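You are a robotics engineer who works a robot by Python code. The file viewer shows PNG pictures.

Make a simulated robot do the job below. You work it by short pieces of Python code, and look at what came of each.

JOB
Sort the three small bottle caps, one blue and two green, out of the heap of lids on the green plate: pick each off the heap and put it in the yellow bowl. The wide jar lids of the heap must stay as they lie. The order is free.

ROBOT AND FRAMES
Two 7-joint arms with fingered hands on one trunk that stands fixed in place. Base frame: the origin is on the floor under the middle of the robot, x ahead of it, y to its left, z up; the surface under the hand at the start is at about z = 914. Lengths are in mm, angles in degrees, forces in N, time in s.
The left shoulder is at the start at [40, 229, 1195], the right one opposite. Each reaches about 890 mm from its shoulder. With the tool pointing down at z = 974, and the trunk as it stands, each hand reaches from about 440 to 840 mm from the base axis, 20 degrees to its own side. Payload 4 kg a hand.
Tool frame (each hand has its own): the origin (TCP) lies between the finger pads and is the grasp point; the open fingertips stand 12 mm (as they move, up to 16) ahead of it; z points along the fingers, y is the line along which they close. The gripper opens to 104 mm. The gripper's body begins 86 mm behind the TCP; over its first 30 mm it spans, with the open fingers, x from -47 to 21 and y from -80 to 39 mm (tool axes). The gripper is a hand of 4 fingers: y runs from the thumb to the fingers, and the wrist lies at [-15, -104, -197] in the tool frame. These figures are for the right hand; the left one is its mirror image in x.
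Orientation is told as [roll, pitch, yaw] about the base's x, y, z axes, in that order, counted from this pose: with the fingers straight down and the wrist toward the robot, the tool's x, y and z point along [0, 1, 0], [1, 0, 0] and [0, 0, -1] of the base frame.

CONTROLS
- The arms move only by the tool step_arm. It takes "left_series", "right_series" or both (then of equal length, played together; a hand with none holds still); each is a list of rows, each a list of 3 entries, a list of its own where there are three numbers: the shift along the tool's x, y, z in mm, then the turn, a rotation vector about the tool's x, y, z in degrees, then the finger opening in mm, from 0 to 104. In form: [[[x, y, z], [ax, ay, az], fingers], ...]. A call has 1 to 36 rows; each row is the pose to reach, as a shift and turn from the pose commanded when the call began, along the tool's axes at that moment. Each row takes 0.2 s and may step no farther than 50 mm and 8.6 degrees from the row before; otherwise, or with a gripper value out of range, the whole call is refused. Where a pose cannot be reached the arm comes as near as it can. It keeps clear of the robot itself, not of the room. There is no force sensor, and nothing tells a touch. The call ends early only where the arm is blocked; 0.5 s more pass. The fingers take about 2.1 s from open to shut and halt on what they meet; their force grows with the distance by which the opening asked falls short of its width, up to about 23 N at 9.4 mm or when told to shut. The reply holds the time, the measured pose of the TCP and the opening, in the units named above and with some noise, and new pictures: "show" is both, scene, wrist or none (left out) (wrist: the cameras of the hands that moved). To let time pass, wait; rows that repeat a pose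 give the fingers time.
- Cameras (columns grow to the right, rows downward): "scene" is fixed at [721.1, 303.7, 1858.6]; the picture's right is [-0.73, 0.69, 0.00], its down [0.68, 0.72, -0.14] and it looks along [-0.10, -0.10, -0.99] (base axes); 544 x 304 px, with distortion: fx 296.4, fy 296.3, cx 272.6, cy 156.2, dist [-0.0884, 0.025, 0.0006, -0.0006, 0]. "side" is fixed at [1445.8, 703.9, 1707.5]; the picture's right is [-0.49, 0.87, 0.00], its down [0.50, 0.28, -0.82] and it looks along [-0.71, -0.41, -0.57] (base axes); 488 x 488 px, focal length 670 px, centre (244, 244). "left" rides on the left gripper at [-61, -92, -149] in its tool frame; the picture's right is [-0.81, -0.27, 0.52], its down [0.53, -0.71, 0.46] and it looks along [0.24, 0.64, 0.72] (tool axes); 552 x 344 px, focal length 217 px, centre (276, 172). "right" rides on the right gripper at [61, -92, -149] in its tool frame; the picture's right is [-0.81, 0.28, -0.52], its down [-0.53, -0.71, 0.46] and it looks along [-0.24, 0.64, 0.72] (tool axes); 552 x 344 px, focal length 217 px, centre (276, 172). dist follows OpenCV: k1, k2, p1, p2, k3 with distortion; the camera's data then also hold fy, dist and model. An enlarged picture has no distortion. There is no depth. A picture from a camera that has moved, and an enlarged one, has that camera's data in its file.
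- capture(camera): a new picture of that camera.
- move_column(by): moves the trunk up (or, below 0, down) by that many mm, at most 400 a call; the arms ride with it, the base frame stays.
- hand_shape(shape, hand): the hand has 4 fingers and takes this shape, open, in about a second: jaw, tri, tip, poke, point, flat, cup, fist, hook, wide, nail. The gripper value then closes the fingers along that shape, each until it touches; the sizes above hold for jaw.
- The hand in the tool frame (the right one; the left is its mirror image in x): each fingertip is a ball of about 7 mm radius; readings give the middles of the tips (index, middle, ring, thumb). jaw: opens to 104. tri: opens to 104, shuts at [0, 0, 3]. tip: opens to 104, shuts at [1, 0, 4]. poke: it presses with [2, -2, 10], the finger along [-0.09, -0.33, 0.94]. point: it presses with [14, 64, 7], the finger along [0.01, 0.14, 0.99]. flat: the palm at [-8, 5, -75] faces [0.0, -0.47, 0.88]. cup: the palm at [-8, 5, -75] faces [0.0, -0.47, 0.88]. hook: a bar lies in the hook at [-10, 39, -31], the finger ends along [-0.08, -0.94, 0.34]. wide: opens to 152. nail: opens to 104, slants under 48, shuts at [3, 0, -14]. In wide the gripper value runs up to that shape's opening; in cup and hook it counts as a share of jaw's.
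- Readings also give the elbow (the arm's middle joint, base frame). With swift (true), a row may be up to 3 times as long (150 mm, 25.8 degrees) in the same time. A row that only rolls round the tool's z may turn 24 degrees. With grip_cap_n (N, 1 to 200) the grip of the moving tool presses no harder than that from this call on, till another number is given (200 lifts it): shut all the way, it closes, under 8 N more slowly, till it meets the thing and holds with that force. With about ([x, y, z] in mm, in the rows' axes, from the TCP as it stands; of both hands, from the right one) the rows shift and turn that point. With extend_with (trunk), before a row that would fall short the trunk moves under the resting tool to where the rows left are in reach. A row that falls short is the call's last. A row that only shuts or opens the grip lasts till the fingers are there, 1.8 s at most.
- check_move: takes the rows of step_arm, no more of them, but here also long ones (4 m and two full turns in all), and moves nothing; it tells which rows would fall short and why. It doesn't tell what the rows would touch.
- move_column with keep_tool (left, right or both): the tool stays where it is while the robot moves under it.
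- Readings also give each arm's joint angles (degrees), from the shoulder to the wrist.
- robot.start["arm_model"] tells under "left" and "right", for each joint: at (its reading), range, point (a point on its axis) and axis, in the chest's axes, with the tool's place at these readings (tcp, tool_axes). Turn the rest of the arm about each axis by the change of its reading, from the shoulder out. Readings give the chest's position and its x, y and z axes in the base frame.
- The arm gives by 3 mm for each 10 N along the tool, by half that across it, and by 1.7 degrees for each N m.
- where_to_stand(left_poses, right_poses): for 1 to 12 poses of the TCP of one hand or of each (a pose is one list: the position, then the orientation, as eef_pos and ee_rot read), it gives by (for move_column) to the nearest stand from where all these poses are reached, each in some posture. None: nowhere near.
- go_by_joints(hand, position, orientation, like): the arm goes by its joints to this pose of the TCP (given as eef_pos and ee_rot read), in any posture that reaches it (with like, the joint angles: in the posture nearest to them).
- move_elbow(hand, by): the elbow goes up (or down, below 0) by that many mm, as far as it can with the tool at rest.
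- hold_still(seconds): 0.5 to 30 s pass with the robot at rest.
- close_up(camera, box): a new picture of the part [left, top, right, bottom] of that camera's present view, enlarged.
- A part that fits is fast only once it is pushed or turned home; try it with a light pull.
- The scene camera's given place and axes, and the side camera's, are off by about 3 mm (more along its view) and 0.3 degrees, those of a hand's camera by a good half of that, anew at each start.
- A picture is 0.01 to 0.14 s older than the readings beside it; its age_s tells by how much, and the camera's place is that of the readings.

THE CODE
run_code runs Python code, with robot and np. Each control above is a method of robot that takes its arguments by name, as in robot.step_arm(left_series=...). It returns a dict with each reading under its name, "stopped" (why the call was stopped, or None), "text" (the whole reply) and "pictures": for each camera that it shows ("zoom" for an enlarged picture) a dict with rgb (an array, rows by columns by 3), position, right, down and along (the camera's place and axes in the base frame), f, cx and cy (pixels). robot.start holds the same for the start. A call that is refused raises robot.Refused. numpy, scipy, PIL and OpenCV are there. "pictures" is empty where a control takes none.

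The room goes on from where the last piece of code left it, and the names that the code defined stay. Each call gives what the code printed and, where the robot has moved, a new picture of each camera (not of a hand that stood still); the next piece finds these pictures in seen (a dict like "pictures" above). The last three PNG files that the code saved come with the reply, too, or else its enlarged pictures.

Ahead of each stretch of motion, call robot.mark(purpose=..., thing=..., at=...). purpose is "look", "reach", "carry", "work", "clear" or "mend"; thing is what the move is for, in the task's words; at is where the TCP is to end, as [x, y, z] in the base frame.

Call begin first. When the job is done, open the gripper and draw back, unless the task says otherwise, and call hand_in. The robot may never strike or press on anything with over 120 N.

Request:
begin()

```text
The code runs in /workdir/runs/start0.
clock: 0.0
left_eef_pos: [442.7, 348.1, 1176.6]
left_ee_rot: [0.1, -0.1, -0.1]
left_opening: 103.7
left_shape: jaw
left_fingertips: [[-5.6, 57.3, 2.5], [10.7, 58.8, 4.1], [28.3, 60.0, 0.7], [-1.2, -59.2, 1.9]]
left_joint angles: [-1.9, 108.9, 26.9, 124.8, 94.0, -70.1, 44.5]
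left_elbow: [72.5, 550.4, 1318.9]
right_eef_pos: [561.8, -18.1, 1232.1]
right_ee_rot: [0.0, 0.0, 0.0]
right_opening: 103.7
right_shape: jaw
right_fingertips: [[5.7, 57.9, 2.9], [-11.3, 58.8, 4.8], [-28.6, 59.3, -0.2], [-0.2, -58.7, 2.1]]
right_joint angles: [119.3, 20.5, -87.4, 91.4, -97.9, 89.9, -109.3]
right_elbow: [332.2, -323.9, 1357.4]
trunk travel left (down, up): [-400.0, 107.0]
chest position: [15.4, 0.6, 1194.1]
chest axes: [[0.9999, 0.0, -0.0135], [0.0, 1.0, 0.0], [0.0135, 0.0, 0.9999]]
at 0 s; pictures: scene, right, left, side
```

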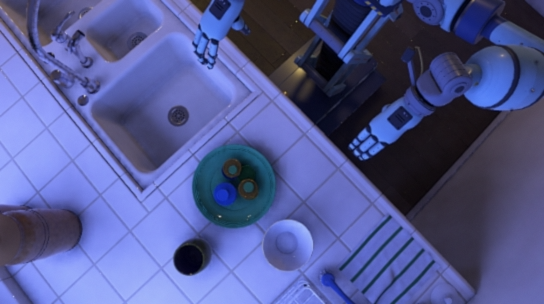

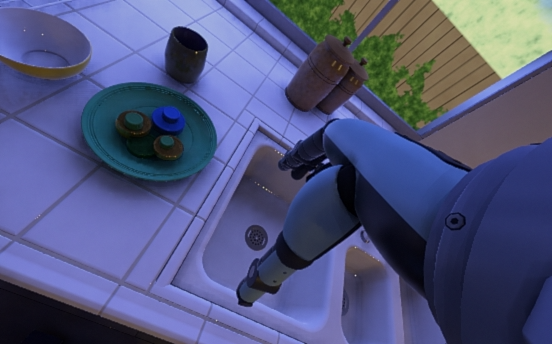

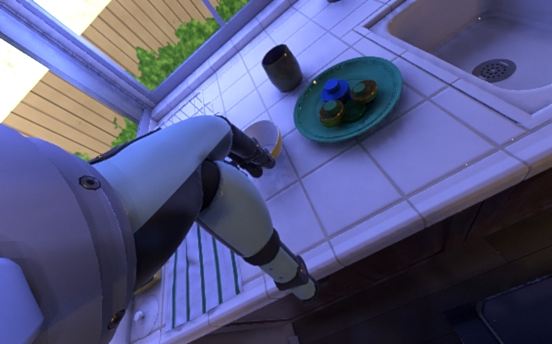

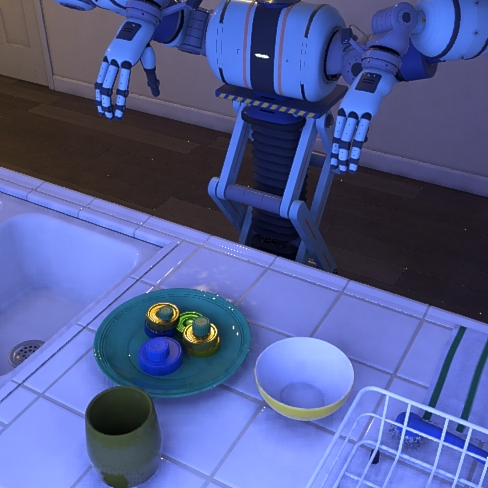

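```python
import numpy as np, cv2
from PIL import Image
print(robot.start.keys())
for k,v in robot.start['pictures'].items():
    print(k,{a:(b if a!='rgb' else b.shape) for a,b in v.items()})
z1=robot.close_up(camera='scene',box=[190,140,280,230])
z2=robot.close_up(camera='side',box=[125,285,235,395])
z3=robot.close_up(camera='right',box=[100,85,200,185])
z4=robot.close_up(camera='left',box=[300,55,400,155])
for i,z in enumerate([z1,z2,z3,z4]):
    p=z['pictures']['zoom']
    print({a:(b if a!='rgb' else b.shape) for a,b in p.items()})
print(z1['text'])
print(robot.start['arm_model'])
```

```text
dict_keys(['stopped', 'text', 'clock', 'left_eef_pos', 'left_ee_rot', 'left_opening', 'left_shape', 'left_fingertips', 'left_joint angles', 'left_elbow', 'right_eef_pos', 'right_ee_rot', 'right_opening', 'right_shape', 'right_fingertips', 'right_joint angles', 'right_elbow', 'trunk travel left (down, up)', 'chest position', 'chest axes', 'pictures', 'arm_model'])
scene {'position': array([ 721.1,  303.7, 1858.6]), 'right': array([-0.7275,  0.6861,  0.    ]), 'down': array([ 0.6789,  0.72  , -0.1438]), 'along': array([-0.0987, -0.1046, -0.9896]), 'f': 296.4, 'cx': 272.6, 'cy': 156.2, 'fy': 296.3, 'dist': array([-0.0884,  0.025 ,  0.0006, -0.0006,  0.    ]), 'model': 'radial', 'age_s': 0.044, 'rgb': (304, 544, 3)}
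right {'position': array([ 468.9,   45. , 1382.4]), 'right': array([ 0.2753, -0.8108,  0.5165]), 'down': array([-0.7131, -0.5325, -0.456 ]), 'along': array([ 0.6448, -0.2428, -0.7247]), 'f': 217.2, 'cx': 276.0, 'cy': 172.0, 'age_s': 0.034, 'rgb': (344, 552, 3)}
left {'position': array([ 350.4,  287.3, 1325.7]), 'right': array([-0.2751, -0.8094, -0.5188]), 'down': array([-0.7116,  0.5343, -0.4562]), 'along': array([ 0.6465,  0.2438, -0.7229]), 'f': 217.2, 'cx': 276.0, 'cy': 172.0, 'age_s': 0.024, 'rgb': (344, 552, 3)}
side {'position': array([1445.8,  703.9, 1707.5]), 'right': array([-0.4935,  0.8697,  0.    ]), 'down': array([ 0.4967,  0.2818, -0.8209]), 'along': array([-0.714 , -0.4051, -0.5711]), 'f': 670.4, 'cx': 244.0, 'cy': 244.0, 'age_s': 0.083, 'rgb': (488, 488, 3)}
{'position': array([ 721.1,  303.7, 1858.6]), 'right': array([-0.7275,  0.6861,  0.    ]), 'down': array([ 0.6789,  0.72  , -0.1438]), 'along': array([-0.0987, -0.1046, -0.9896]), 'f': 999.8, 'cx': 400.3, 'cy': 55.1, 'age_s': 0.044, 'rgb': (307, 544, 3)}
{'position': array([1445.8,  703.9, 1707.5]), 'right': array([-0.4935,  0.8697,  0.    ]), 'down': array([ 0.4967,  0.2818, -0.8209]), 'along': array([-0.714 , -0.4051, -0.5711]), 'f': 2974.1, 'cx': 527.9, 'cy': -181.9, 'age_s': 0.083, 'rgb': (488, 488, 3)}
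{'position': array([ 468.9,   45. , 1382.4]), 'right': array([ 0.2753, -0.8108,  0.5165]), 'down': array([-0.7131, -0.5325, -0.456 ]), 'along': array([ 0.6448, -0.2428, -0.7247]), 'f': 747.2, 'cx': 709.4, 'cy': 299.3, 'age_s': 0.034, 'rgb': (344, 552, 3)}
{'position': array([ 350.4,  287.3, 1325.7]), 'right': array([-0.2751, -0.8094, -0.5188]), 'down': array([-0.7116,  0.5343, -0.4562]), 'along': array([ 0.6465,  0.2438, -0.7229]), 'f': 747.2, 'cx': 21.4, 'cy': 402.5, 'age_s': 0.024, 'rgb': (344, 552, 3)}
3.37 times; it has an f, cx and cy of its own
{'left': {'at': [-1.94, 108.87, 26.93, 124.77, 94.03, -70.14, 44.46], 'range': [[-66.0, 170.0], [-23.0, 147.0], [-147.0, 147.0], [2.0, 144.0], [-164.0, 164.0], [-115.0, 115.0], [-172.0, 172.0]], 'point': [[23.9, 157.9, 0.7], [23.9, 228.9, 0.7], [24.6, 326.7, 34.1], [53.5, 550.4, 124.6], [143.6, 504.9, 155.2], [301.4, 363.3, 187.9], [335.8, 363.4, 145.0]], 'axis': [[0.0, -1.0, 0.0], [0.9998, 0.0, -0.0204], [-0.0066, -0.9463, -0.3234], [0.4355, 0.2884, -0.8527], [-0.7357, 0.6599, -0.1526], [-0.548, -0.7123, -0.4385], [-0.6243, -0.0005, 0.7812]], 'slides': [False, False, False, False, False, False, False], 'tcp': [411.4, 348.5, -6.3], 'tool_axes': [[0.0012, 1.0, 0.0016], [0.9996, -0.0012, 0.0285], [0.0285, 0.0016, -0.9996]]}, 'right': {'at': [119.35, 20.52, -87.41, 91.43, -97.92, 89.85, -109.29], 'range': [[-66.0, 170.0], [-23.0, 147.0], [-147.0, 147.0], [2.0, 144.0], [-164.0, 164.0], [-115.0, 115.0], [-172.0, 172.0]], 'point': [[23.9, -158.0, 0.7], [23.9, -228.9, 0.7], [107.6, -265.2, 49.3], [311.5, -321.2, 169.1], [362.6, -235.9, 204.1], [418.3, -33.3, 247.6], [452.6, -33.4, 204.6]], 'axis': [[0.0, -1.0, 0.0], [0.5018, 0.0, -0.865], [0.8101, -0.3505, 0.47], [-0.515, -0.0423, 0.8561], [0.2598, 0.9441, 0.2029], [-0.7381, 0.3297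, -0.5886], [0.6233, -0.0007, -0.782]], 'slides': [False, False, False, False, False, False, False], 'tcp': [528.1, -18.5, 53.3], 'tool_axes': [[-0.0001, 1.0, -0.001], [0.9996, 0.0001, 0.0271], [0.0271, -0.001, -0.9996]]}}
at 0 s; pictures: 003_zoom.png, 004_zoom.png, 005_zoom.png
```

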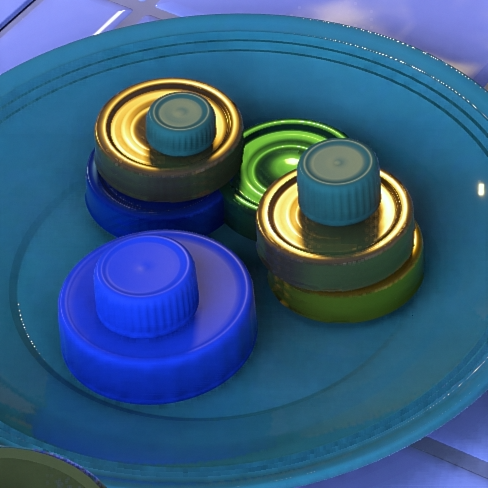

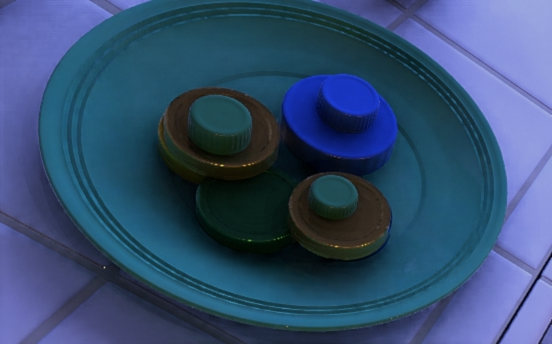

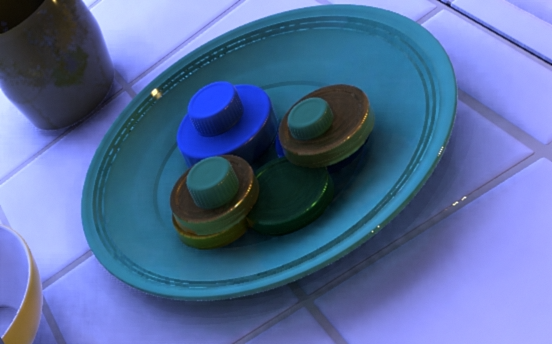

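```python
Z={}
Z['scene']=robot.close_up(camera='scene',box=[190,160,280,210])['pictures']['zoom']
Z['side']=robot.close_up(camera='side',box=[138,295,222,379])['pictures']['zoom']
Z['right']=robot.close_up(camera='right',box=[104,102,196,162])['pictures']['zoom']
Z['left']=robot.close_up(camera='left',box=[302,72,394,130])['pictures']['zoom']
def up(p,s=2,name='a.png',gam=0.8):
    im=(255*(p['rgb']/255.)**gam).astype(np.uint8)
    im=cv2.resize(im,None,fx=s,fy=s,interpolation=cv2.INTER_CUBIC)
    if name: Image.fromarray(im).save(name)
    return im
up(Z['scene'],2,'a.png');up(Z['side'],2,'b.png');up(Z['right'],2,'c.png')
for k,p in Z.items(): print(k,p['f'],p['cx'],p['cy'],p['rgb'].shape)
```

```text
scene 1775.5 499.3 -20.4 (307, 544, 3)
side 3894.6 615.8 -296.3 (488, 488, 3)
right 1245.4 998.4 401.3 (344, 552, 3)
left 1288.3 -151.0 593.1 (344, 552, 3)
at 0 s; pictures: a.png, b.png, c.png
```

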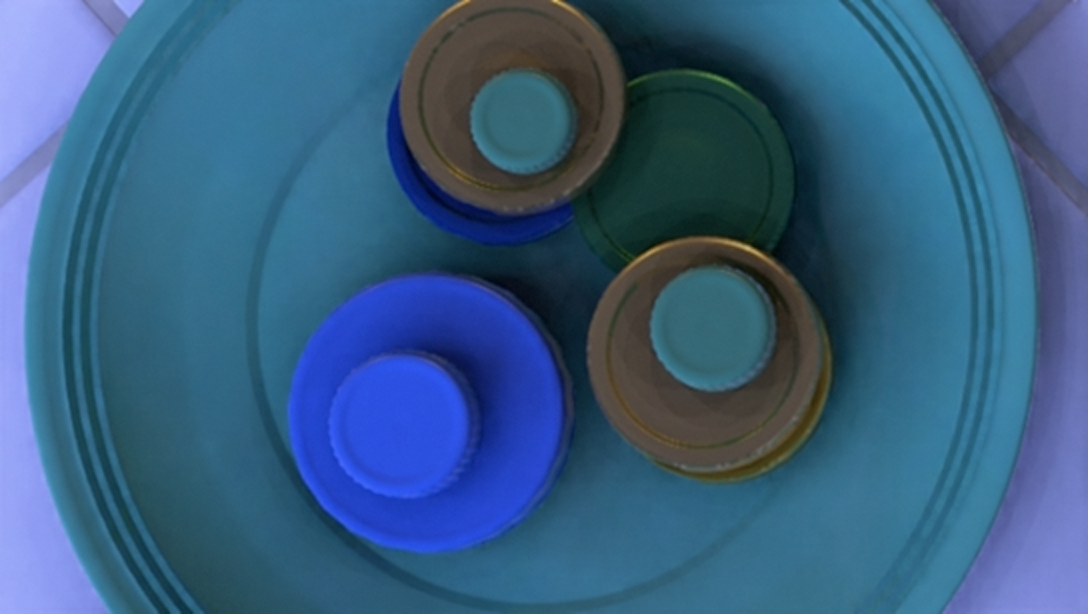

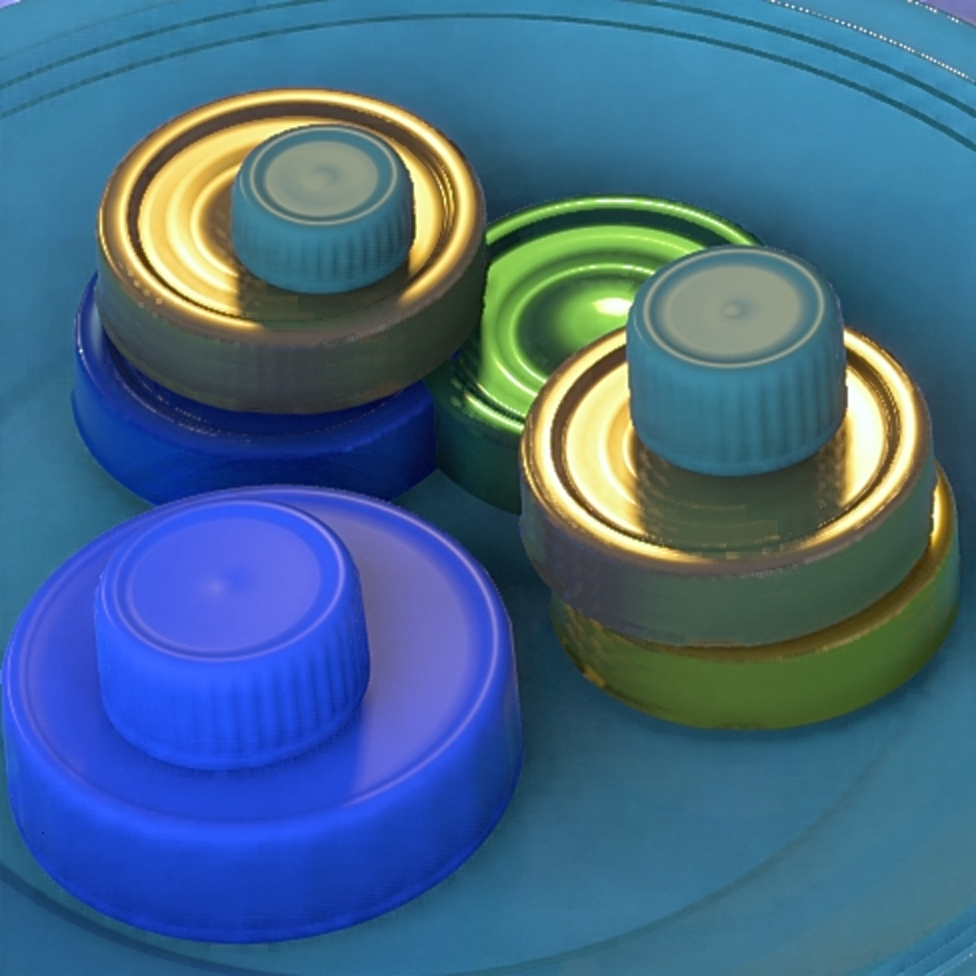

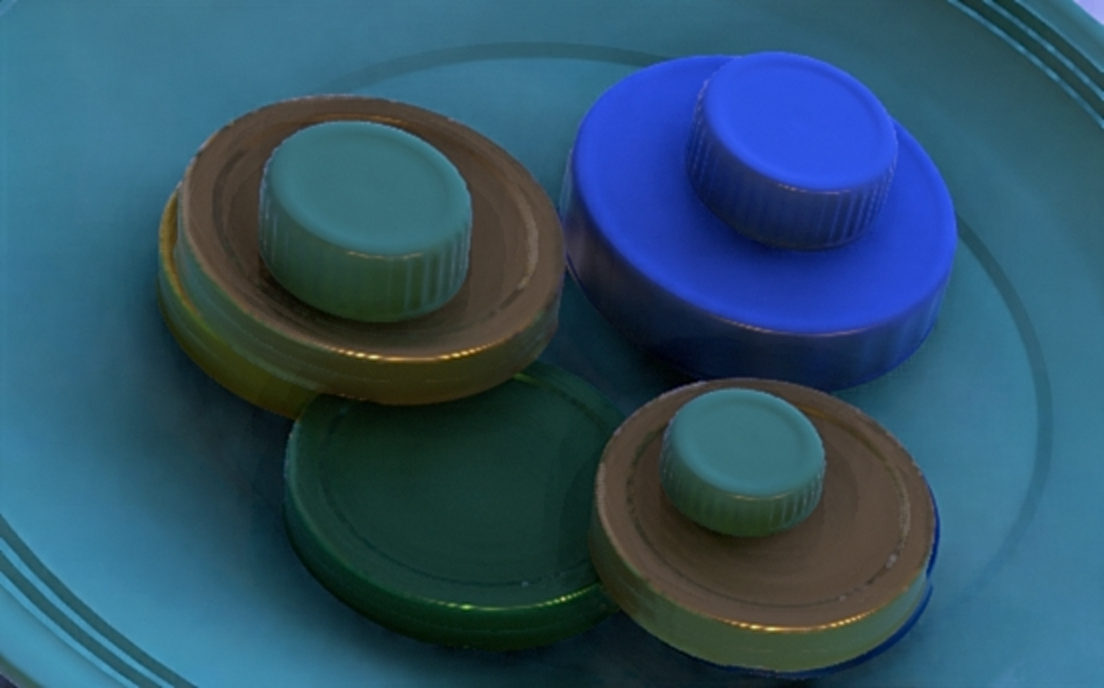

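```python
up(Z['left'],2,'a.png')
ZB={}
ZB['scene']=robot.close_up(camera='scene',box=[210,200,350,280])['pictures']['zoom']
ZB['side']=robot.close_up(camera='side',box=[240,315,370,445])['pictures']['zoom']
up(ZB['scene'],2,'b.png');up(ZB['side'],2,'c.png')
for k,p in ZB.items(): print(k,p['f'],p['cx'],p['cy'],p['rgb'].shape)
```

```text
scene 1103.8 243.4 -163.6 (307, 544, 3)
side 2516.5 15.0 -266.5 (488, 488, 3)
at 0 s; pictures: a.png, b.png, c.png
```

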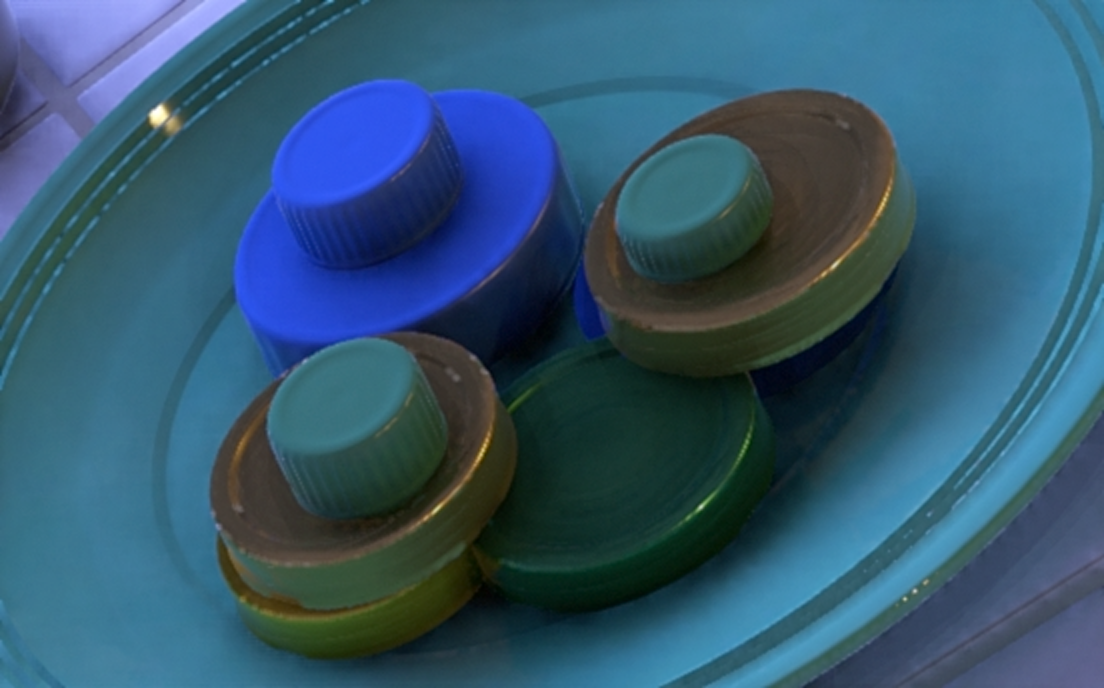

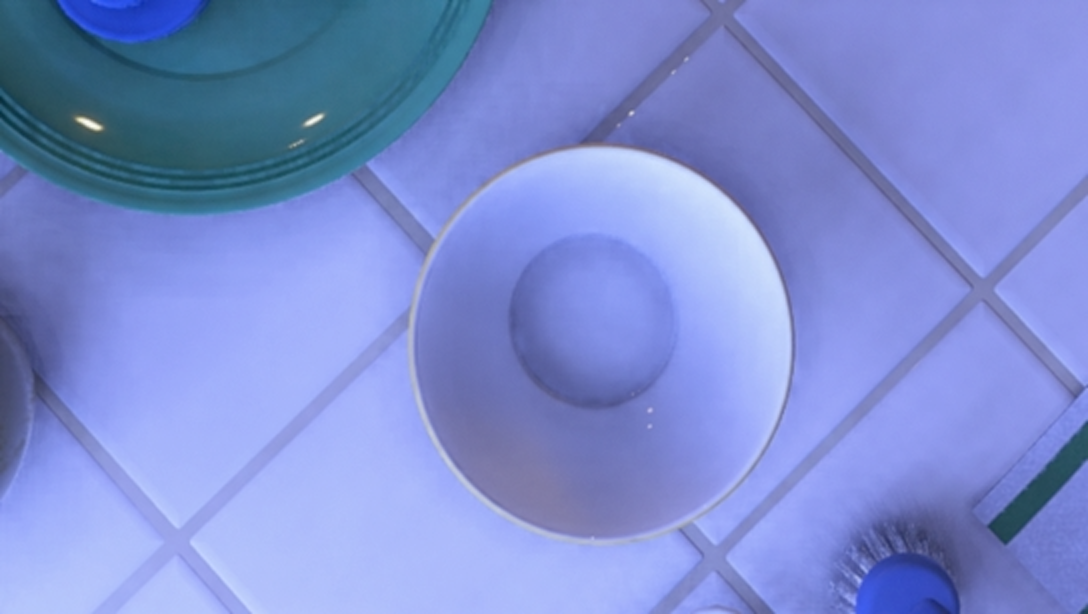

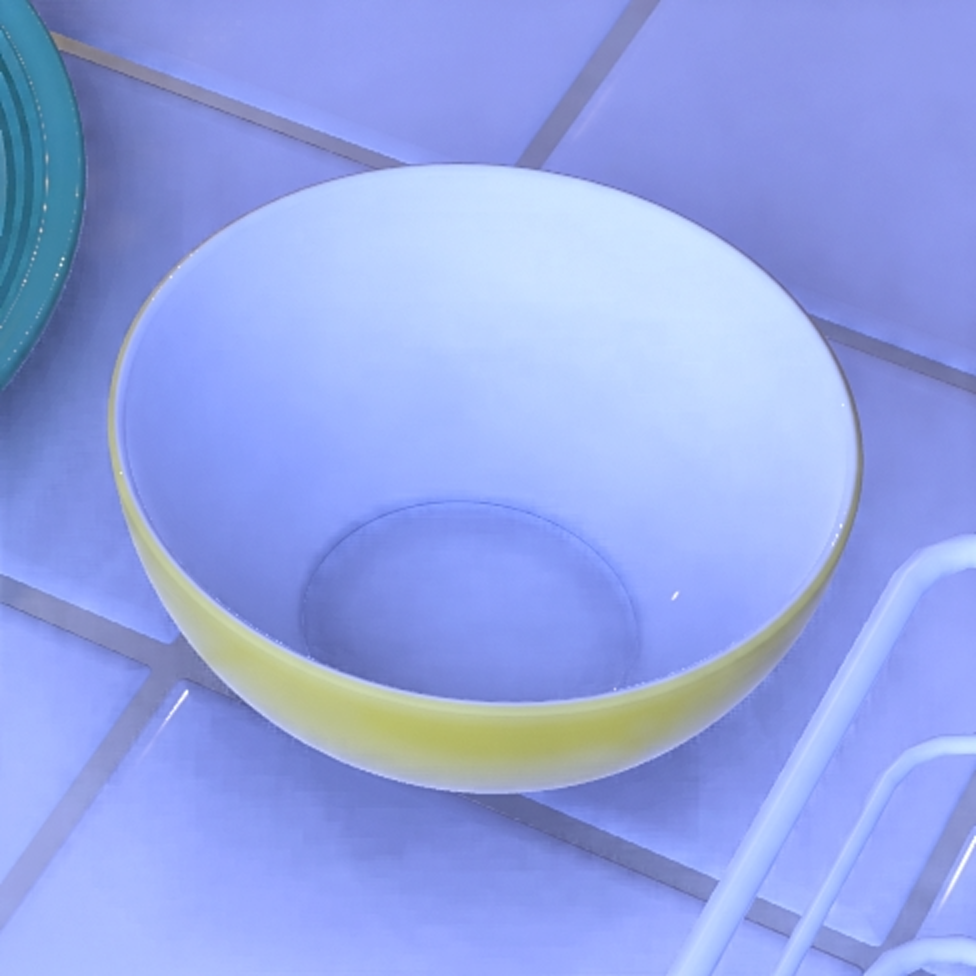

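```python
def ray(p,u,v,s=2):
    u=(u+0.5)/s-0.5; v=(v+0.5)/s-0.5
    d=p['along']+p['right']*(u-p['cx'])/p['f']+p['down']*(v-p['cy'])/p['f']
    return np.array(p['position'],float),d/np.linalg.norm(d)
def tri(rs):
    A=np.zeros((3,3));b=np.zeros(3)
    for o,d in rs:
        M=np.eye(3)-np.outer(d,d);A+=M;b+=M@o
    X=np.linalg.solve(A,b)
    return X,[np.round((np.eye(3)-np.outer(d,d))@(o-X),1) for o,d in rs]
def proj(p,X,s=2):
    d=np.atleast_2d(X)-p['position']
    z=d@p['along']
    return np.c_[((d@p['right'])/z*p['f']+p['cx']+.5)*s-.5,((d@p['down'])/z*p['f']+p['cy']+.5)*s-.5]
def onz(p,u,v,z,s=2):
    o,d=ray(p,u,v,s);return o+d*(z-o[2])/d[2]
obs={'blue':dict(scene=(402,425),side=(227,580),right=(799,121),left=(354,145)),
'gA':dict(scene=(710,328),side=(735,306),right=(366,188),left=(343,396)),
'gB':dict(scene=(522,121),side=(323,175),right=(743,442),left=(686,188))}
for n,o in obs.items():
    X,r=tri([ray(Z[k],*o[k]) for k in o]);print(n,X.round(1),r)
    X,r=tri([ray(Z[k],*o[k]) for k in ['left','right']]);print('  hands',X.round(1),r)
    X,r=tri([ray(Z[k],*o[k]) for k in ['scene','side']]);print('  fixed',X.round(1),r)
X,r=tri([ray(ZB['scene'],601,344),ray(ZB['side'],485,430)]);print('bowl',X,r)
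print(np.linalg.norm(onz(ZB['scene'],409,344,X[2])-onz(ZB['scene'],795,344,X[2])))
X,r=tri([ray(ZB['scene'],593,321),ray(ZB['side'],470,620)]);print('bowl bottom',X,r)
print(np.linalg.norm(onz(ZB['scene'],510,321,X[2])-onz(ZB['scene'],677,321,X[2])))
```

```text
blue [823.  190.9 957.9] [array([-1.3,  0.5, -0.2]), array([ 1. , -0.1, -0.8]), array([-0.1,  0.7,  0.1]), array([ 0.4, -1.1,  0.8])]
  hands [820.2 190.5 961.3] [array([-0., -0., -0.]), array([0., 0., 0.])]
  fixed [822.4 190.5 955.5] [array([-0.4,  0.7, -0.1]), array([ 0.4, -0.7,  0.1])]
gA [749.2 227.3 967.4] [array([-0.7,  0.3, -0. ]), array([ 0.7,  0.2, -0.8]), array([-0.6,  1. ,  0. ]), array([ 0.5, -1.5,  0.8])]
  hands [745.7 226.4 971.7] [array([0., 0., 0.]), array([-0., -0., -0.])]
  fixed [748.8 227.1 965.5] [array([-0.2,  0.3, -0. ]), array([ 0.2, -0.3,  0. ])]
gB [748.8 155.3 961.2] [array([-0.8,  0.6, -0.1]), array([ 0.9, -0.1, -0.8]), array([-0.4,  1. , -0. ]), array([ 0.3, -1.5,  0.9])]
  hands [745.4 155.1 965.6] [array([-0., -0., -0.]), array([0., 0., 0.])]
  fixed [748.4 155.  959.3] [array([-0.3,  0.6, -0.1]), array([ 0.3, -0.6,  0.1])]
bowl [780.91708554 430.90311976 978.10008195] [array([-0.1,  0.2,  0. ]), array([ 0.1, -0.2, -0. ])]
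148.9952311581276
bowl bottom [780.63742197 430.26671627 922.67101257] [array([ 0., -0., -0.]), array([-0.,  0.,  0.])]
68.61913885482451
at 0 s; pictures: none, as the robot has not moved
```

```python
from scipy.spatial.transform import Rotation as Rot
R0=np.array([[0,1,0],[1,0,0],[0,0,-1.]]).T
def Rof(rpy): return Rot.from_euler('xyz',rpy,degrees=True).as_matrix()@R0
P=np.array(robot.start['left_eef_pos']);R=Rof(robot.start['left_ee_rot'])
def rowto(X,rpy,op,P,R):
    return [list(map(float,R.T@(np.array(X)-P))),list(map(float,Rot.from_matrix(R.T@Rof(rpy)).as_rotvec(degrees=True))),float(op)]
for X in [(749,227,960),(749,155,960),(823,191,950),(781,431,940)]:
    r=robot.check_move(left_series=[rowto((X[0],X[1],1030),(0,0,0),60,P,R),rowto(X,(0,0,0),60,P,R)])
    print(X,r['text'])
print(robot.where_to_stand(left_poses=[[749,227,960,0,0,0],[749,155,960,0,0,0],[823,191,950,0,0,0],[823,191,1020,0,0,0],[781,431,940,0,0,0],[781,431,1020,0,0,0]])['text'])
```

```text
(749, 227, 960) left hand would fall short: row 1, 2 (row 1: joint 1, 2 at its end (1 is at the shoulder); short by 46.0 mm and 0.0 degrees; another posture of the arm reaches the last pose; with extend_with the robot looks for a place from which the rows are in reach)
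left fingertips at the last pose, as now bent (base frame): [[806.0, 222.0, 958.0], [807.0, 239.0, 957.0], [808.0, 256.0, 961.0], [689.0, 228.0, 958.0]]
(749, 155, 960) left hand would fall short: row 1, 2 (row 1: joint 1, 2 at its end (1 is at the shoulder); short by 83.0 mm and 0.0 degrees; another posture of the arm reaches the last pose; with extend_with the robot looks for a place from which the rows are in reach)
left fingertips at the last pose, as now bent (base frame): [[806.0, 150.0, 958.0], [807.0, 167.0, 957.0], [808.0, 184.0, 961.0], [689.0, 156.0, 958.0]]
(823, 191, 950) left hand would fall short: row 1, 2 (row 1: joint 1, 2 at its end (1 is at the shoulder); short by 129.0 mm and 0.0 degrees; no clear posture reaches the last pose from here; it does with the tool turned by [0.0, -30.0, 0.0] degrees about the base axes; with extend_with the robot looks for a place from which the rows are in reach)
left fingertips at the last pose, as now bent (base frame): [[880.0, 186.0, 948.0], [881.0, 203.0, 947.0], [882.0, 220.0, 951.0], [763.0, 192.0, 948.0]]
(781, 431, 940) left hand would fall short: row 1, 2 (row 1: joint 1, 2 at its end (1 is at the shoulder); short by 44.0 mm and 0.0 degrees; no clear posture reaches the last pose from here; it does with the tool turned by [21.0, -21.0, 0.0] degrees about the base axes; with extend_with the robot looks for a place from which the rows are in reach)
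left fingertips at the last pose, as now bent (base frame): [[838.0, 426.0, 938.0], [839.0, 443.0, 937.0], [840.0, 460.0, 941.0], [721.0, 432.0, 938.0]]
by: None
at 0 s; pictures: scene, side
```

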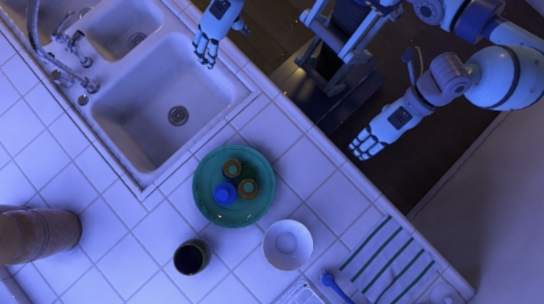

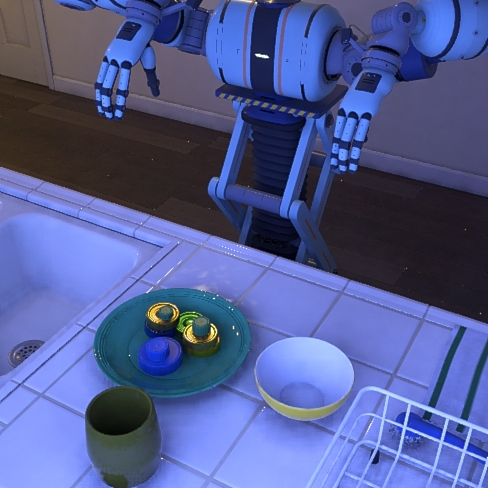

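```python
from scipy.optimize import least_squares
AM=robot.start['arm_model']['left']
q0=np.array(AM['at']);rng=np.array(AM['range']);pts=np.array(AM['point']);axs=np.array(AM['axis']);axs=axs/np.linalg.norm(axs,axis=1)[:,None]
T0=np.array(AM['tcp']);A0=np.array(AM['tool_axes']).T
A0=Rot.from_matrix(A0).as_matrix()
# chest->base fixed from the start reading
CR=R@A0.T; CP=P-CR@T0
print(CP,Rot.from_matrix(CR).as_rotvec(degrees=True))
def fk(q,dz=0,allp=False):
    Rm=np.eye(3);t=np.zeros(3);out=[]
    for i in range(7):
        out.append(CR@(Rm@pts[i]+t)+CP+[0,0,dz])
        Ri=Rot.from_rotvec(axs[i]*np.radians(q[i]-q0[i])).as_matrix()
        t=t+Rm@(pts[i]-Ri@pts[i]);Rm=Rm@Ri
    X=CR@(Rm@T0+t)+CP+[0,0,dz];Rr=CR@Rm@A0
    return (X,Rr,np.array(out)) if allp else (X,Rr)
def ik(X,Rt,qi,dz=0,w=0.01,marg=3):
    def f(q):
        x,r=fk(q,dz)
        return np.r_[x-X,3*Rot.from_matrix(r.T@Rt).as_rotvec(degrees=True),w*(q-qi)]
    s=least_squares(f,np.clip(qi,rng[:,0]+marg+.01,rng[:,1]-marg-.01),bounds=(rng[:,0]+marg,rng[:,1]-marg))
    return s.x,np.linalg.norm(s.fun[:6])
for q4 in [2,5,10,15,20,30,40,60]:
    q=q0.copy();q[3]=q4
    o=fk(q,allp=True)[2];print(q4,np.linalg.norm(o[5]-o[1]))
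rs=np.random.RandomState(0)
for X,rpy in [((749,227,965),(0,0,0)),((749,155,960),(0,0,0)),((823,191,952),(0,-10,0)),((781,431,945),(0,-10,20))]:
    print(X,rpy)
    for k in range(12):
        qi=q0 if k==0 else rs.uniform(rng[:,0],rng[:,1])
        q,e=ik(np.array(X),Rof(rpy),qi)
        if e<15 or k==0: print('  ',q.round(0),round(e,1),fk(q,allp=True)[2][3].round(0))
```

```text
[ 3.14337757e+01 -1.87937279e-01  1.19384835e+03] [ 0.00960317  1.53306989 -0.02981195]
2 660.9442843942905
5 662.0087002130654
10 662.7761859940911
15 662.2844314868016
20 660.5343781125171
30 653.275179642117
40 641.0541653029769
60 602.1384343444388
(749, 227, 965) (0, 0, 0)
   [-63. 144.  41.  85.  73. -26.  67.] 57.0 [ 326.  415. 1302.]
   [  80.   31.  -75.   65. -123.   63. -144.] 0.0 [ 361.  383. 1144.]
   [ 60. -12.  23.  65. 161.  82. 165.] 0.0 [ 360.  170. 1042.]
   [112. -18. 144.  65.  76.  31. 133.] 0.0 [ 375.  140. 1293.]
   [  99.   30. -113.   65. -100.   47. -136.] 0.0 [ 366.  377. 1228.]
   [ 60.  15. -25.  65.  23. -81.  15.] 0.0 [ 357.  308. 1045.]
   [ 65. -20.  41.  65. -33. -77. -25.] 0.0 [ 363.  130. 1070.]
   [  74.   29.  -63.   65. -130.   68. -148.] 0.0 [ 360.  374. 1119.]
   [ 59. -10.  20.  65. -16. -82. -13.] 0.0 [ 360.  180. 1037.]
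   [  62.   19.  -32.   65. -151.   79. -161.] 0.0 [ 358.  326. 1057.]
   [112. -18. 144.  65.  76.  31. 133.] 0.0 [ 375.  140. 1293.]
(749, 155, 960) (0, 0, 0)
   [-63. 144.  44.  91.  62. -26.  79.] 87.9 [ 326.  414. 1303.]
   [ 66.  16. -44.  64.  31. -77.  29.] 0.0 [ 370.  304. 1072.]
   [  61.    9.  -29.   64. -161.   81. -159.] 0.0 [ 365.  271. 1046.]
   [ 60. -20.  25.  64. 153.  78. 168.] 0.0 [ 351.  123. 1048.]
   [ 71.  20. -57.  64.  41. -73.  35.] 0.0 [ 374.  324. 1099.]
   [ 59. -19.  23.  64. -26. -79. -11.] 0.0 [ 351.  126. 1046.]
   [ 59.   6. -22.  64.  13. -82.  17.] 0.0 [ 363.  252. 1037.]
   [ 111.   13. -144.   64.  -77.   32. -128.] 0.0 [ 382.  287. 1291.]
(823, 191, 952) (0, -10, 0)
   [-63. 144.  39.  86.  41. -19.  97.] 118.9 [ 326.  416. 1301.]
   [ 64.  -3.   1.  44.  -3. -60.   1.] 0.0 [ 376.  213. 1064.]
   [102. -15. 144.  44.  69.  22. 146.] 0.0 [ 391.  157. 1234.]
   [ 102.   11. -144.   44.  106.  -24.   42.] 0.0 [ 396.  275. 1235.]
   [  96.   16. -124.   44.  -94.   32. -136.] 0.0 [ 394.  298. 1210.]
   [ 66. -12.  27.  44. 158.  58. 169.] 0.0 [ 375.  170. 1077.]
   [  66.    8.  -29.   44. -161.   58. -164.] 0.0 [ 379.  265. 1077.]
   [ 67.   9. -30.  44.  20. -58.  16.] 0.0 [ 379.  267. 1078.]
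(781, 431, 945) (0, -10, 20)
   [-63. 144.  22.  71.  62. -18.  90.] 45.3 [ 324.  422. 1295.]
   [ 104.   32. -144.   52.  -92.   26. -123.] 0.0 [ 354.  397. 1241.]
   [ 59.  11.  15.  52.  -8. -63.   1.] 0.0 [ 357.  300. 1040.]
   [104.   2. 144.  52.  73.  18. 139.] 0.0 [ 395.  257. 1252.]
   [ 104.   32. -144.   52.   88.  -26.   57.] 0.0 [ 354.  397. 1241.]
   [102.  -1. 136.  52.  84.  22. 137.] 0.0 [ 398.  242. 1240.]
   [  60.   27.  -23.   52. -161.   62. -159.] 0.0 [ 337.  377. 1059.]
   [ 63.   2.  36.  52. 157.  60. 169.] 0.0 [ 371.  258. 1055.]
   [ 104.   32. -144.   52.  -92.   26. -123.] 0.0 [ 354.  397. 1241.]
at 0 s; pictures: none, as the robot has not moved
```

```python
def circ(C,r,n=90):
    a=np.linspace(0,2*np.pi,n);return np.c_[C[0]+r*np.cos(a),C[1]+r*np.sin(a),np.full(n,C[2])]
caps={'blue':dict(C=np.array([823,190.9,957.9]),r=18.3,h=19),'gA':dict(C=np.array([749.2,227.3,967.4]),r=15.2,h=19),'gB':dict(C=np.array([748.8,155.3,961.2]),r=12.8,h=12)}
def overlay(k,name):
    im=up(Z[k],2,None).copy()
    for n,c in caps.items():
        off=np.array(obs[n][k])-proj(Z[k],c['C'])[0]
        for dz in (0,-c['h']):
            uv=proj(Z[k],circ(c['C']+[0,0,dz],c['r']))+off
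            for u,v in uv: cv2.circle(im,(int(round(u)),int(round(v))),1,(255,0,0),-1)
    Image.fromarray(im).save(name)
overlay('side','a.png');overlay('right','b.png');overlay('left','c.png')
qt,e=ik(np.array([749,227,1040]),Rof((0,0,0)),np.array([88,31,-90,65,68,-57,40.]));print(qt,e)
for s in np.linspace(0,1,11):
    q=q0+(qt-q0)*s;x,r,o=fk(q,allp=True);print(x.round(0),r[:,2].round(2),o[3].round(0))
```

```text
[ 94.33305869  32.05501307 -88.76851075  64.49387011  70.16330209
 -63.3457792   36.89605634] 0.0004137570710497368
[ 443.  348. 1177.] [ 0.  0. -1.] [  89.  550. 1317.]
[ 462.  400. 1166.] [ 0.04 -0.14 -0.99] [  76.  565. 1272.]
[ 483.  435. 1140.] [ 0.07 -0.26 -0.96] [  78.  572. 1225.]
[ 509.  450. 1104.] [ 0.08 -0.37 -0.93] [  96.  572. 1181.]
[ 541.  442. 1065.] [ 0.06 -0.45 -0.89] [ 126.  564. 1145.]
[ 578.  415. 1030.] [ 0.03 -0.49 -0.87] [ 166.  548. 1121.]
[ 616.  373. 1005.] [-0.02 -0.49 -0.87] [ 213.  526. 1112.]
[652. 326. 992.] [-0.06 -0.44 -0.89] [ 260.  497. 1117.]
[685. 281. 991.] [-0.09 -0.34 -0.94] [ 303.  464. 1138.]
[ 717.  247. 1006.] [-0.07 -0.19 -0.98] [ 339.  426. 1171.]
[ 749.  227. 1040.] [ 0. -0. -1.] [ 363.  386. 1214.]
at 0 s; pictures: a.png, b.png, c.png
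```

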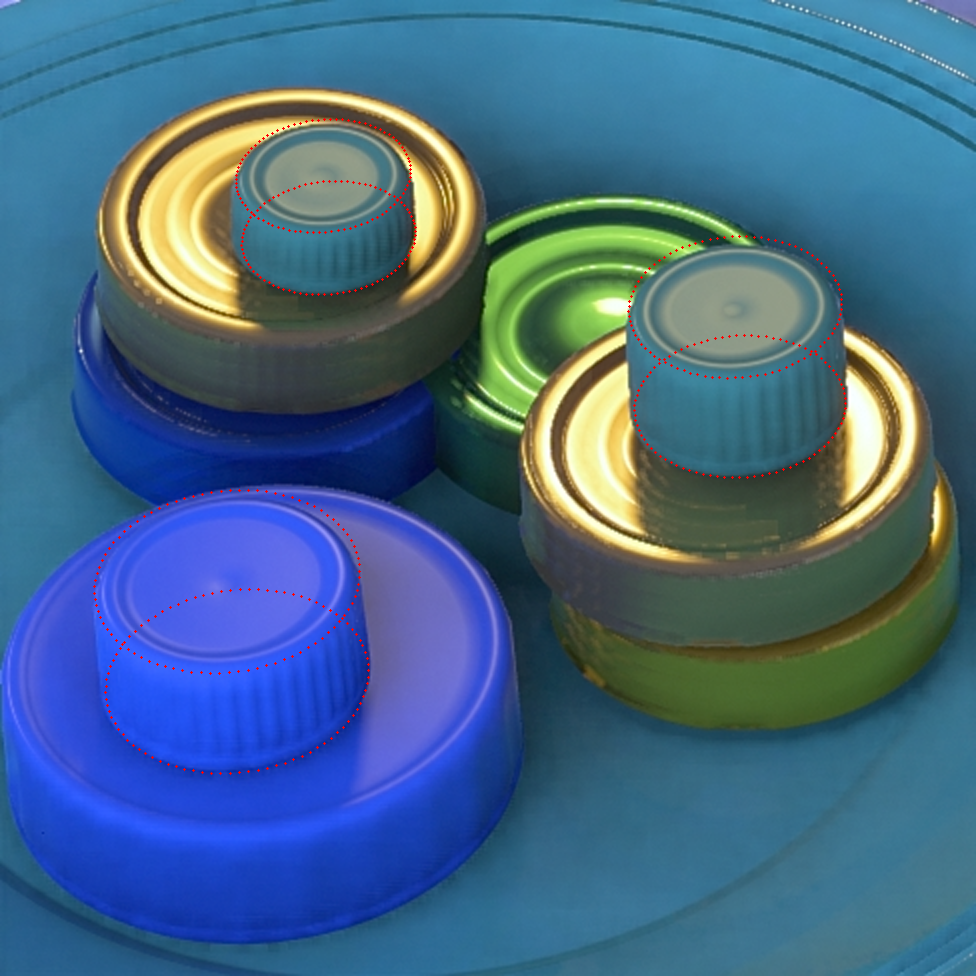

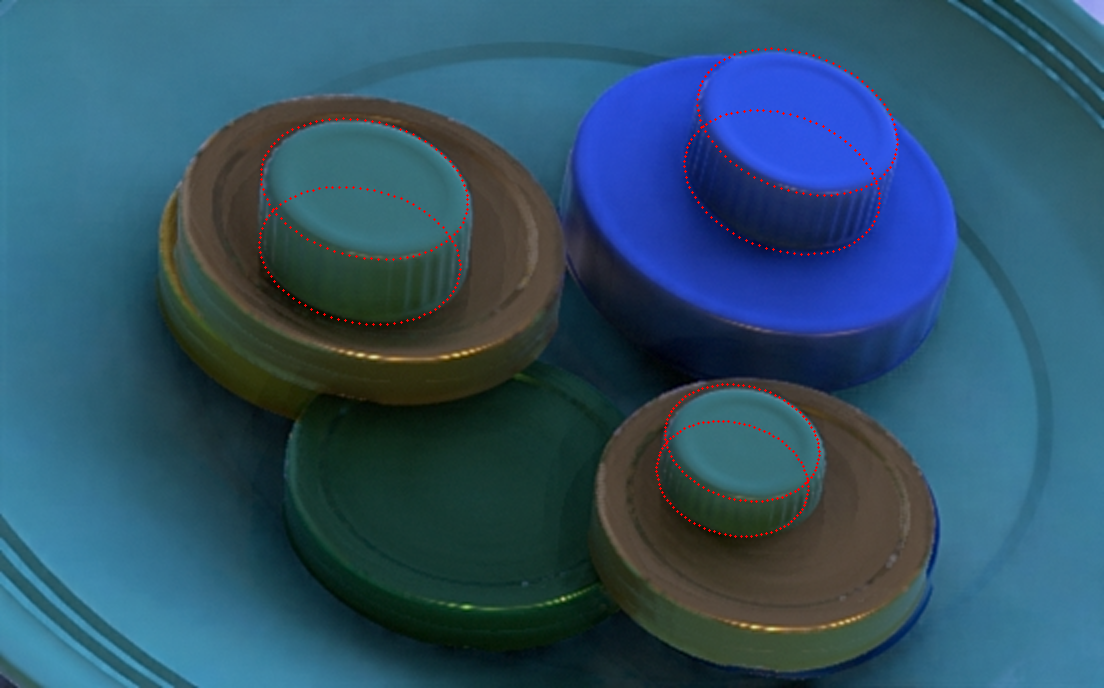

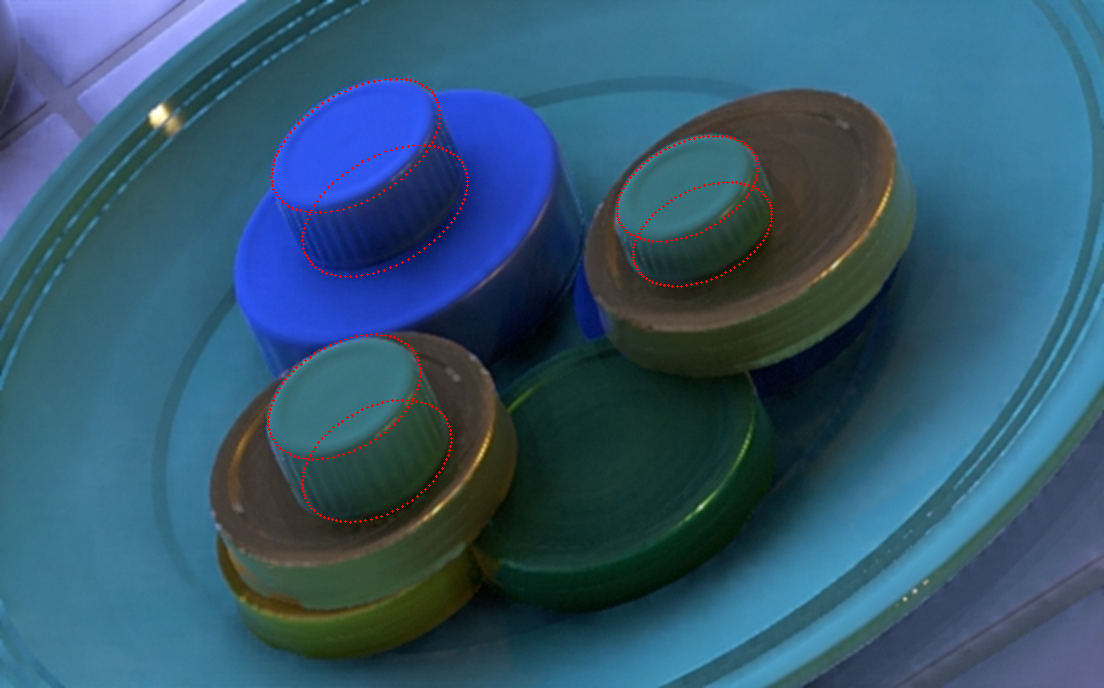

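```python
qt,e=ik(np.array([749,227,1065]),Rof((0,0,0)),np.array([95,32,-92,65,72,-63,38.]));print(qt,e)
for s in np.linspace(0,1,11):
    q=q0+(qt-q0)*s;x,r,o=fk(q,allp=True);print(x.round(0),r[:,2].round(2),o[3].round(0))
robot.mark(purpose='reach',thing='green bottle cap',at=[749,227,964])
r=robot.hand_shape(shape='tri',hand='left');print(r['text'])
r=robot.go_by_joints(hand='left',position=[749,227,1065],orientation=[0,0,0],like=[float(a) for a in qt]);print(r['text'])
```

```text
[ 97.72832159  31.62478671 -90.70571314  63.58580813  73.21035129
 -64.27351467  36.00830101] 0.00028020011853115324
[ 443.  348. 1177.] [ 0.  0. -1.] [  89.  550. 1317.]
[ 461.  400. 1167.] [ 0.04 -0.14 -0.99] [  75.  565. 1272.]
[ 482.  435. 1141.] [ 0.07 -0.27 -0.96] [  78.  572. 1224.]
[ 508.  448. 1106.] [ 0.08 -0.38 -0.92] [  96.  572. 1181.]
[ 541.  439. 1069.] [ 0.06 -0.46 -0.88] [ 128.  563. 1146.]
[ 579.  410. 1037.] [ 0.02 -0.51 -0.86] [ 170.  547. 1123.]
[ 617.  367. 1015.] [-0.03 -0.51 -0.86] [ 217.  525. 1116.]
[ 653.  319. 1005.] [-0.07 -0.46 -0.89] [ 264.  496. 1125.]
[ 686.  276. 1008.] [-0.09 -0.35 -0.93] [ 307.  462. 1148.]
[ 718.  244. 1027.] [-0.07 -0.2  -0.98] [ 341.  424. 1185.]
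[ 749.  227. 1065.] [ 0.  0. -1.] [ 363.  383. 1231.]
clock: 0.9
left_eef_pos: [442.8, 347.8, 1176.0]
left_ee_rot: [0.1, -0.1, -0.1]
left_opening: 102.0
left_shape: tri
left_fingertips: [[-9.1, 57.4, 2.9], [8.7, 59.1, 3.9], [24.8, -6.6, -52.6], [-1.2, -59.2, 1.9]]
left_joint angles: [-2.0, 109.0, 26.8, 124.8, 94.0, -69.9, 44.4]
left_elbow: [72.0, 549.3, 1319.3]
right_eef_pos: [561.1, -19.2, 1232.1]
right_ee_rot: [0.0, 0.0, 0.0]
right_opening: 103.7
right_shape: jaw
right_fingertips: [[5.7, 57.9, 2.9], [-11.3, 58.8, 4.8], [-28.6, 59.3, -0.2], [-0.2, -58.7, 2.1]]
right_joint angles: [119.3, 20.7, -87.4, 91.6, -97.9, 89.8, -109.3]
right_elbow: [327.1, -323.1, 1358.9]
trunk travel left (down, up): [-400.0, 107.0]
chest position: [15.3, 0.5, 1194.1]
chest axes: [[0.9999, 0.0, -0.0135], [0.0, 1.0, 0.0], [0.0135, 0.0, 0.9999]]
clock: 6.0
left_eef_pos: [748.9, 226.2, 1065.5]
left_ee_rot: [-0.2, 0.2, -0.1]
left_opening: 102.0
left_shape: tri
left_fingertips: [[-9.1, 57.4, 2.9], [8.7, 59.1, 3.9], [24.9, -7.2, -56.4], [0.1, -59.8, 2.1]]
left_joint angles: [94.6, 31.5, -84.5, 63.6, 69.7, -67.1, 34.7]
left_elbow: [348.7, 382.1, 1222.2]
right_eef_pos: [562.3, -18.7, 1232.7]
right_ee_rot: [0.0, 0.0, 0.0]
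right_opening: 103.7
right_shape: jaw
right_fingertips: [[5.7, 57.9, 2.9], [-11.3, 58.8, 4.8], [-28.6, 59.3, -0.2], [-0.2, -58.7, 2.1]]
right_joint angles: [119.3, 20.7, -87.5, 91.7, -97.9, 89.9, -109.2]
right_elbow: [332.7, -322.1, 1359.3]
trunk travel left (down, up): [-400.0, 107.0]
chest position: [15.5, -1.2, 1194.8]
chest axes: [[0.9999, 0.0, -0.0137], [0.0, 1.0, -0.0001], [0.0137, 0.0001, 0.9999]]
at 6 s; pictures: scene, left, side
```

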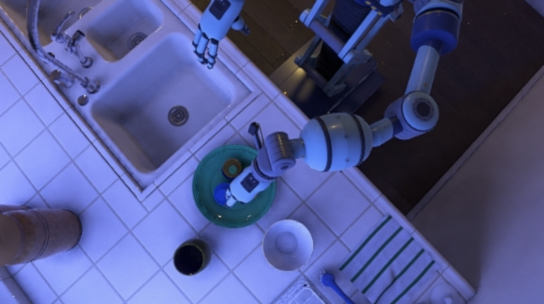

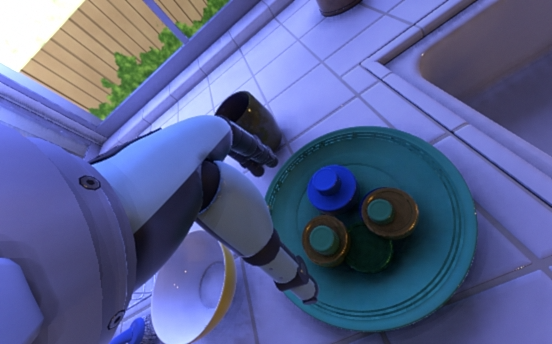

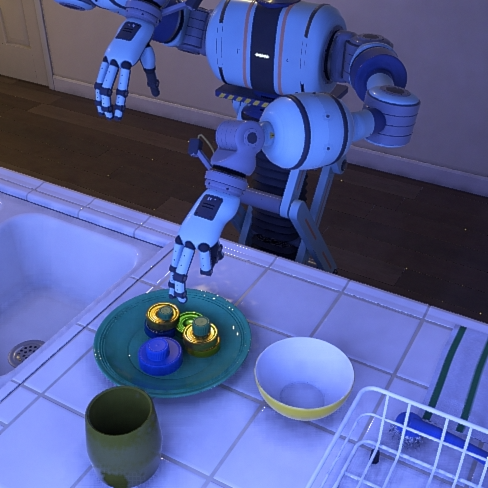

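```python
last=r
Z['left2']=robot.close_up(camera='left',box=[290,158,430,275])['pictures']['zoom']
up(Z['left2'],2.0,'a.png')
zs=robot.close_up(camera='side',box=[135,240,265,370])['pictures']['zoom'];up(zs,2,'b.png')
zr=robot.close_up(camera='right',box=[40,20,220,170])['pictures']['zoom'];up(zr,2,'c.png')
for n,c in caps.items(): print(n,proj(Z['left2'],c['C']))
def tipsW(r):
    return np.array(r['left_eef_pos'])+np.array(r['left_fingertips'])@Rof(r['left_ee_rot']).T
print(tipsW(r));print(proj(zs,tipsW(r)));print(proj(zr,tipsW(r)))
print({a:b for a,b in Z['left2'].items() if a!='rgb'})
```

```text
blue [[338.90451641 131.79017829]]
gA [[320.20488464 480.15748922]]
gB [[659.70898845 315.10417942]]
[[ 806.27365088  216.98978266 1062.43143668]
 [ 808.00099099  234.78319589 1061.36338154]
 [ 741.94042469  251.30890603 1121.83752879]
 [ 689.09328561  226.39705168 1063.60841748]]
[[287.86774031 398.14137046]
 [356.3158276  434.46349821]
 [590.70330019  48.37099677]
 [627.67162169 113.45354156]]
[[698.44859541 234.32419254]
 [659.54226328 206.21969855]
 [496.96072549  99.12642168]
 [453.68858322 360.32899978]]
{'position': array([ 656.9,  166. , 1216.1]), 'right': array([-0.2801, -0.8108, -0.514 ]), 'down': array([-0.7143,  0.5338, -0.4526]), 'along': array([ 0.6414,  0.2404, -0.7287]), 'f': 638.7, 'cx': 29.0, 'cy': 41.2, 'age_s': 0.016}
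at 6 s; pictures: a.png, b.png, c.png
```

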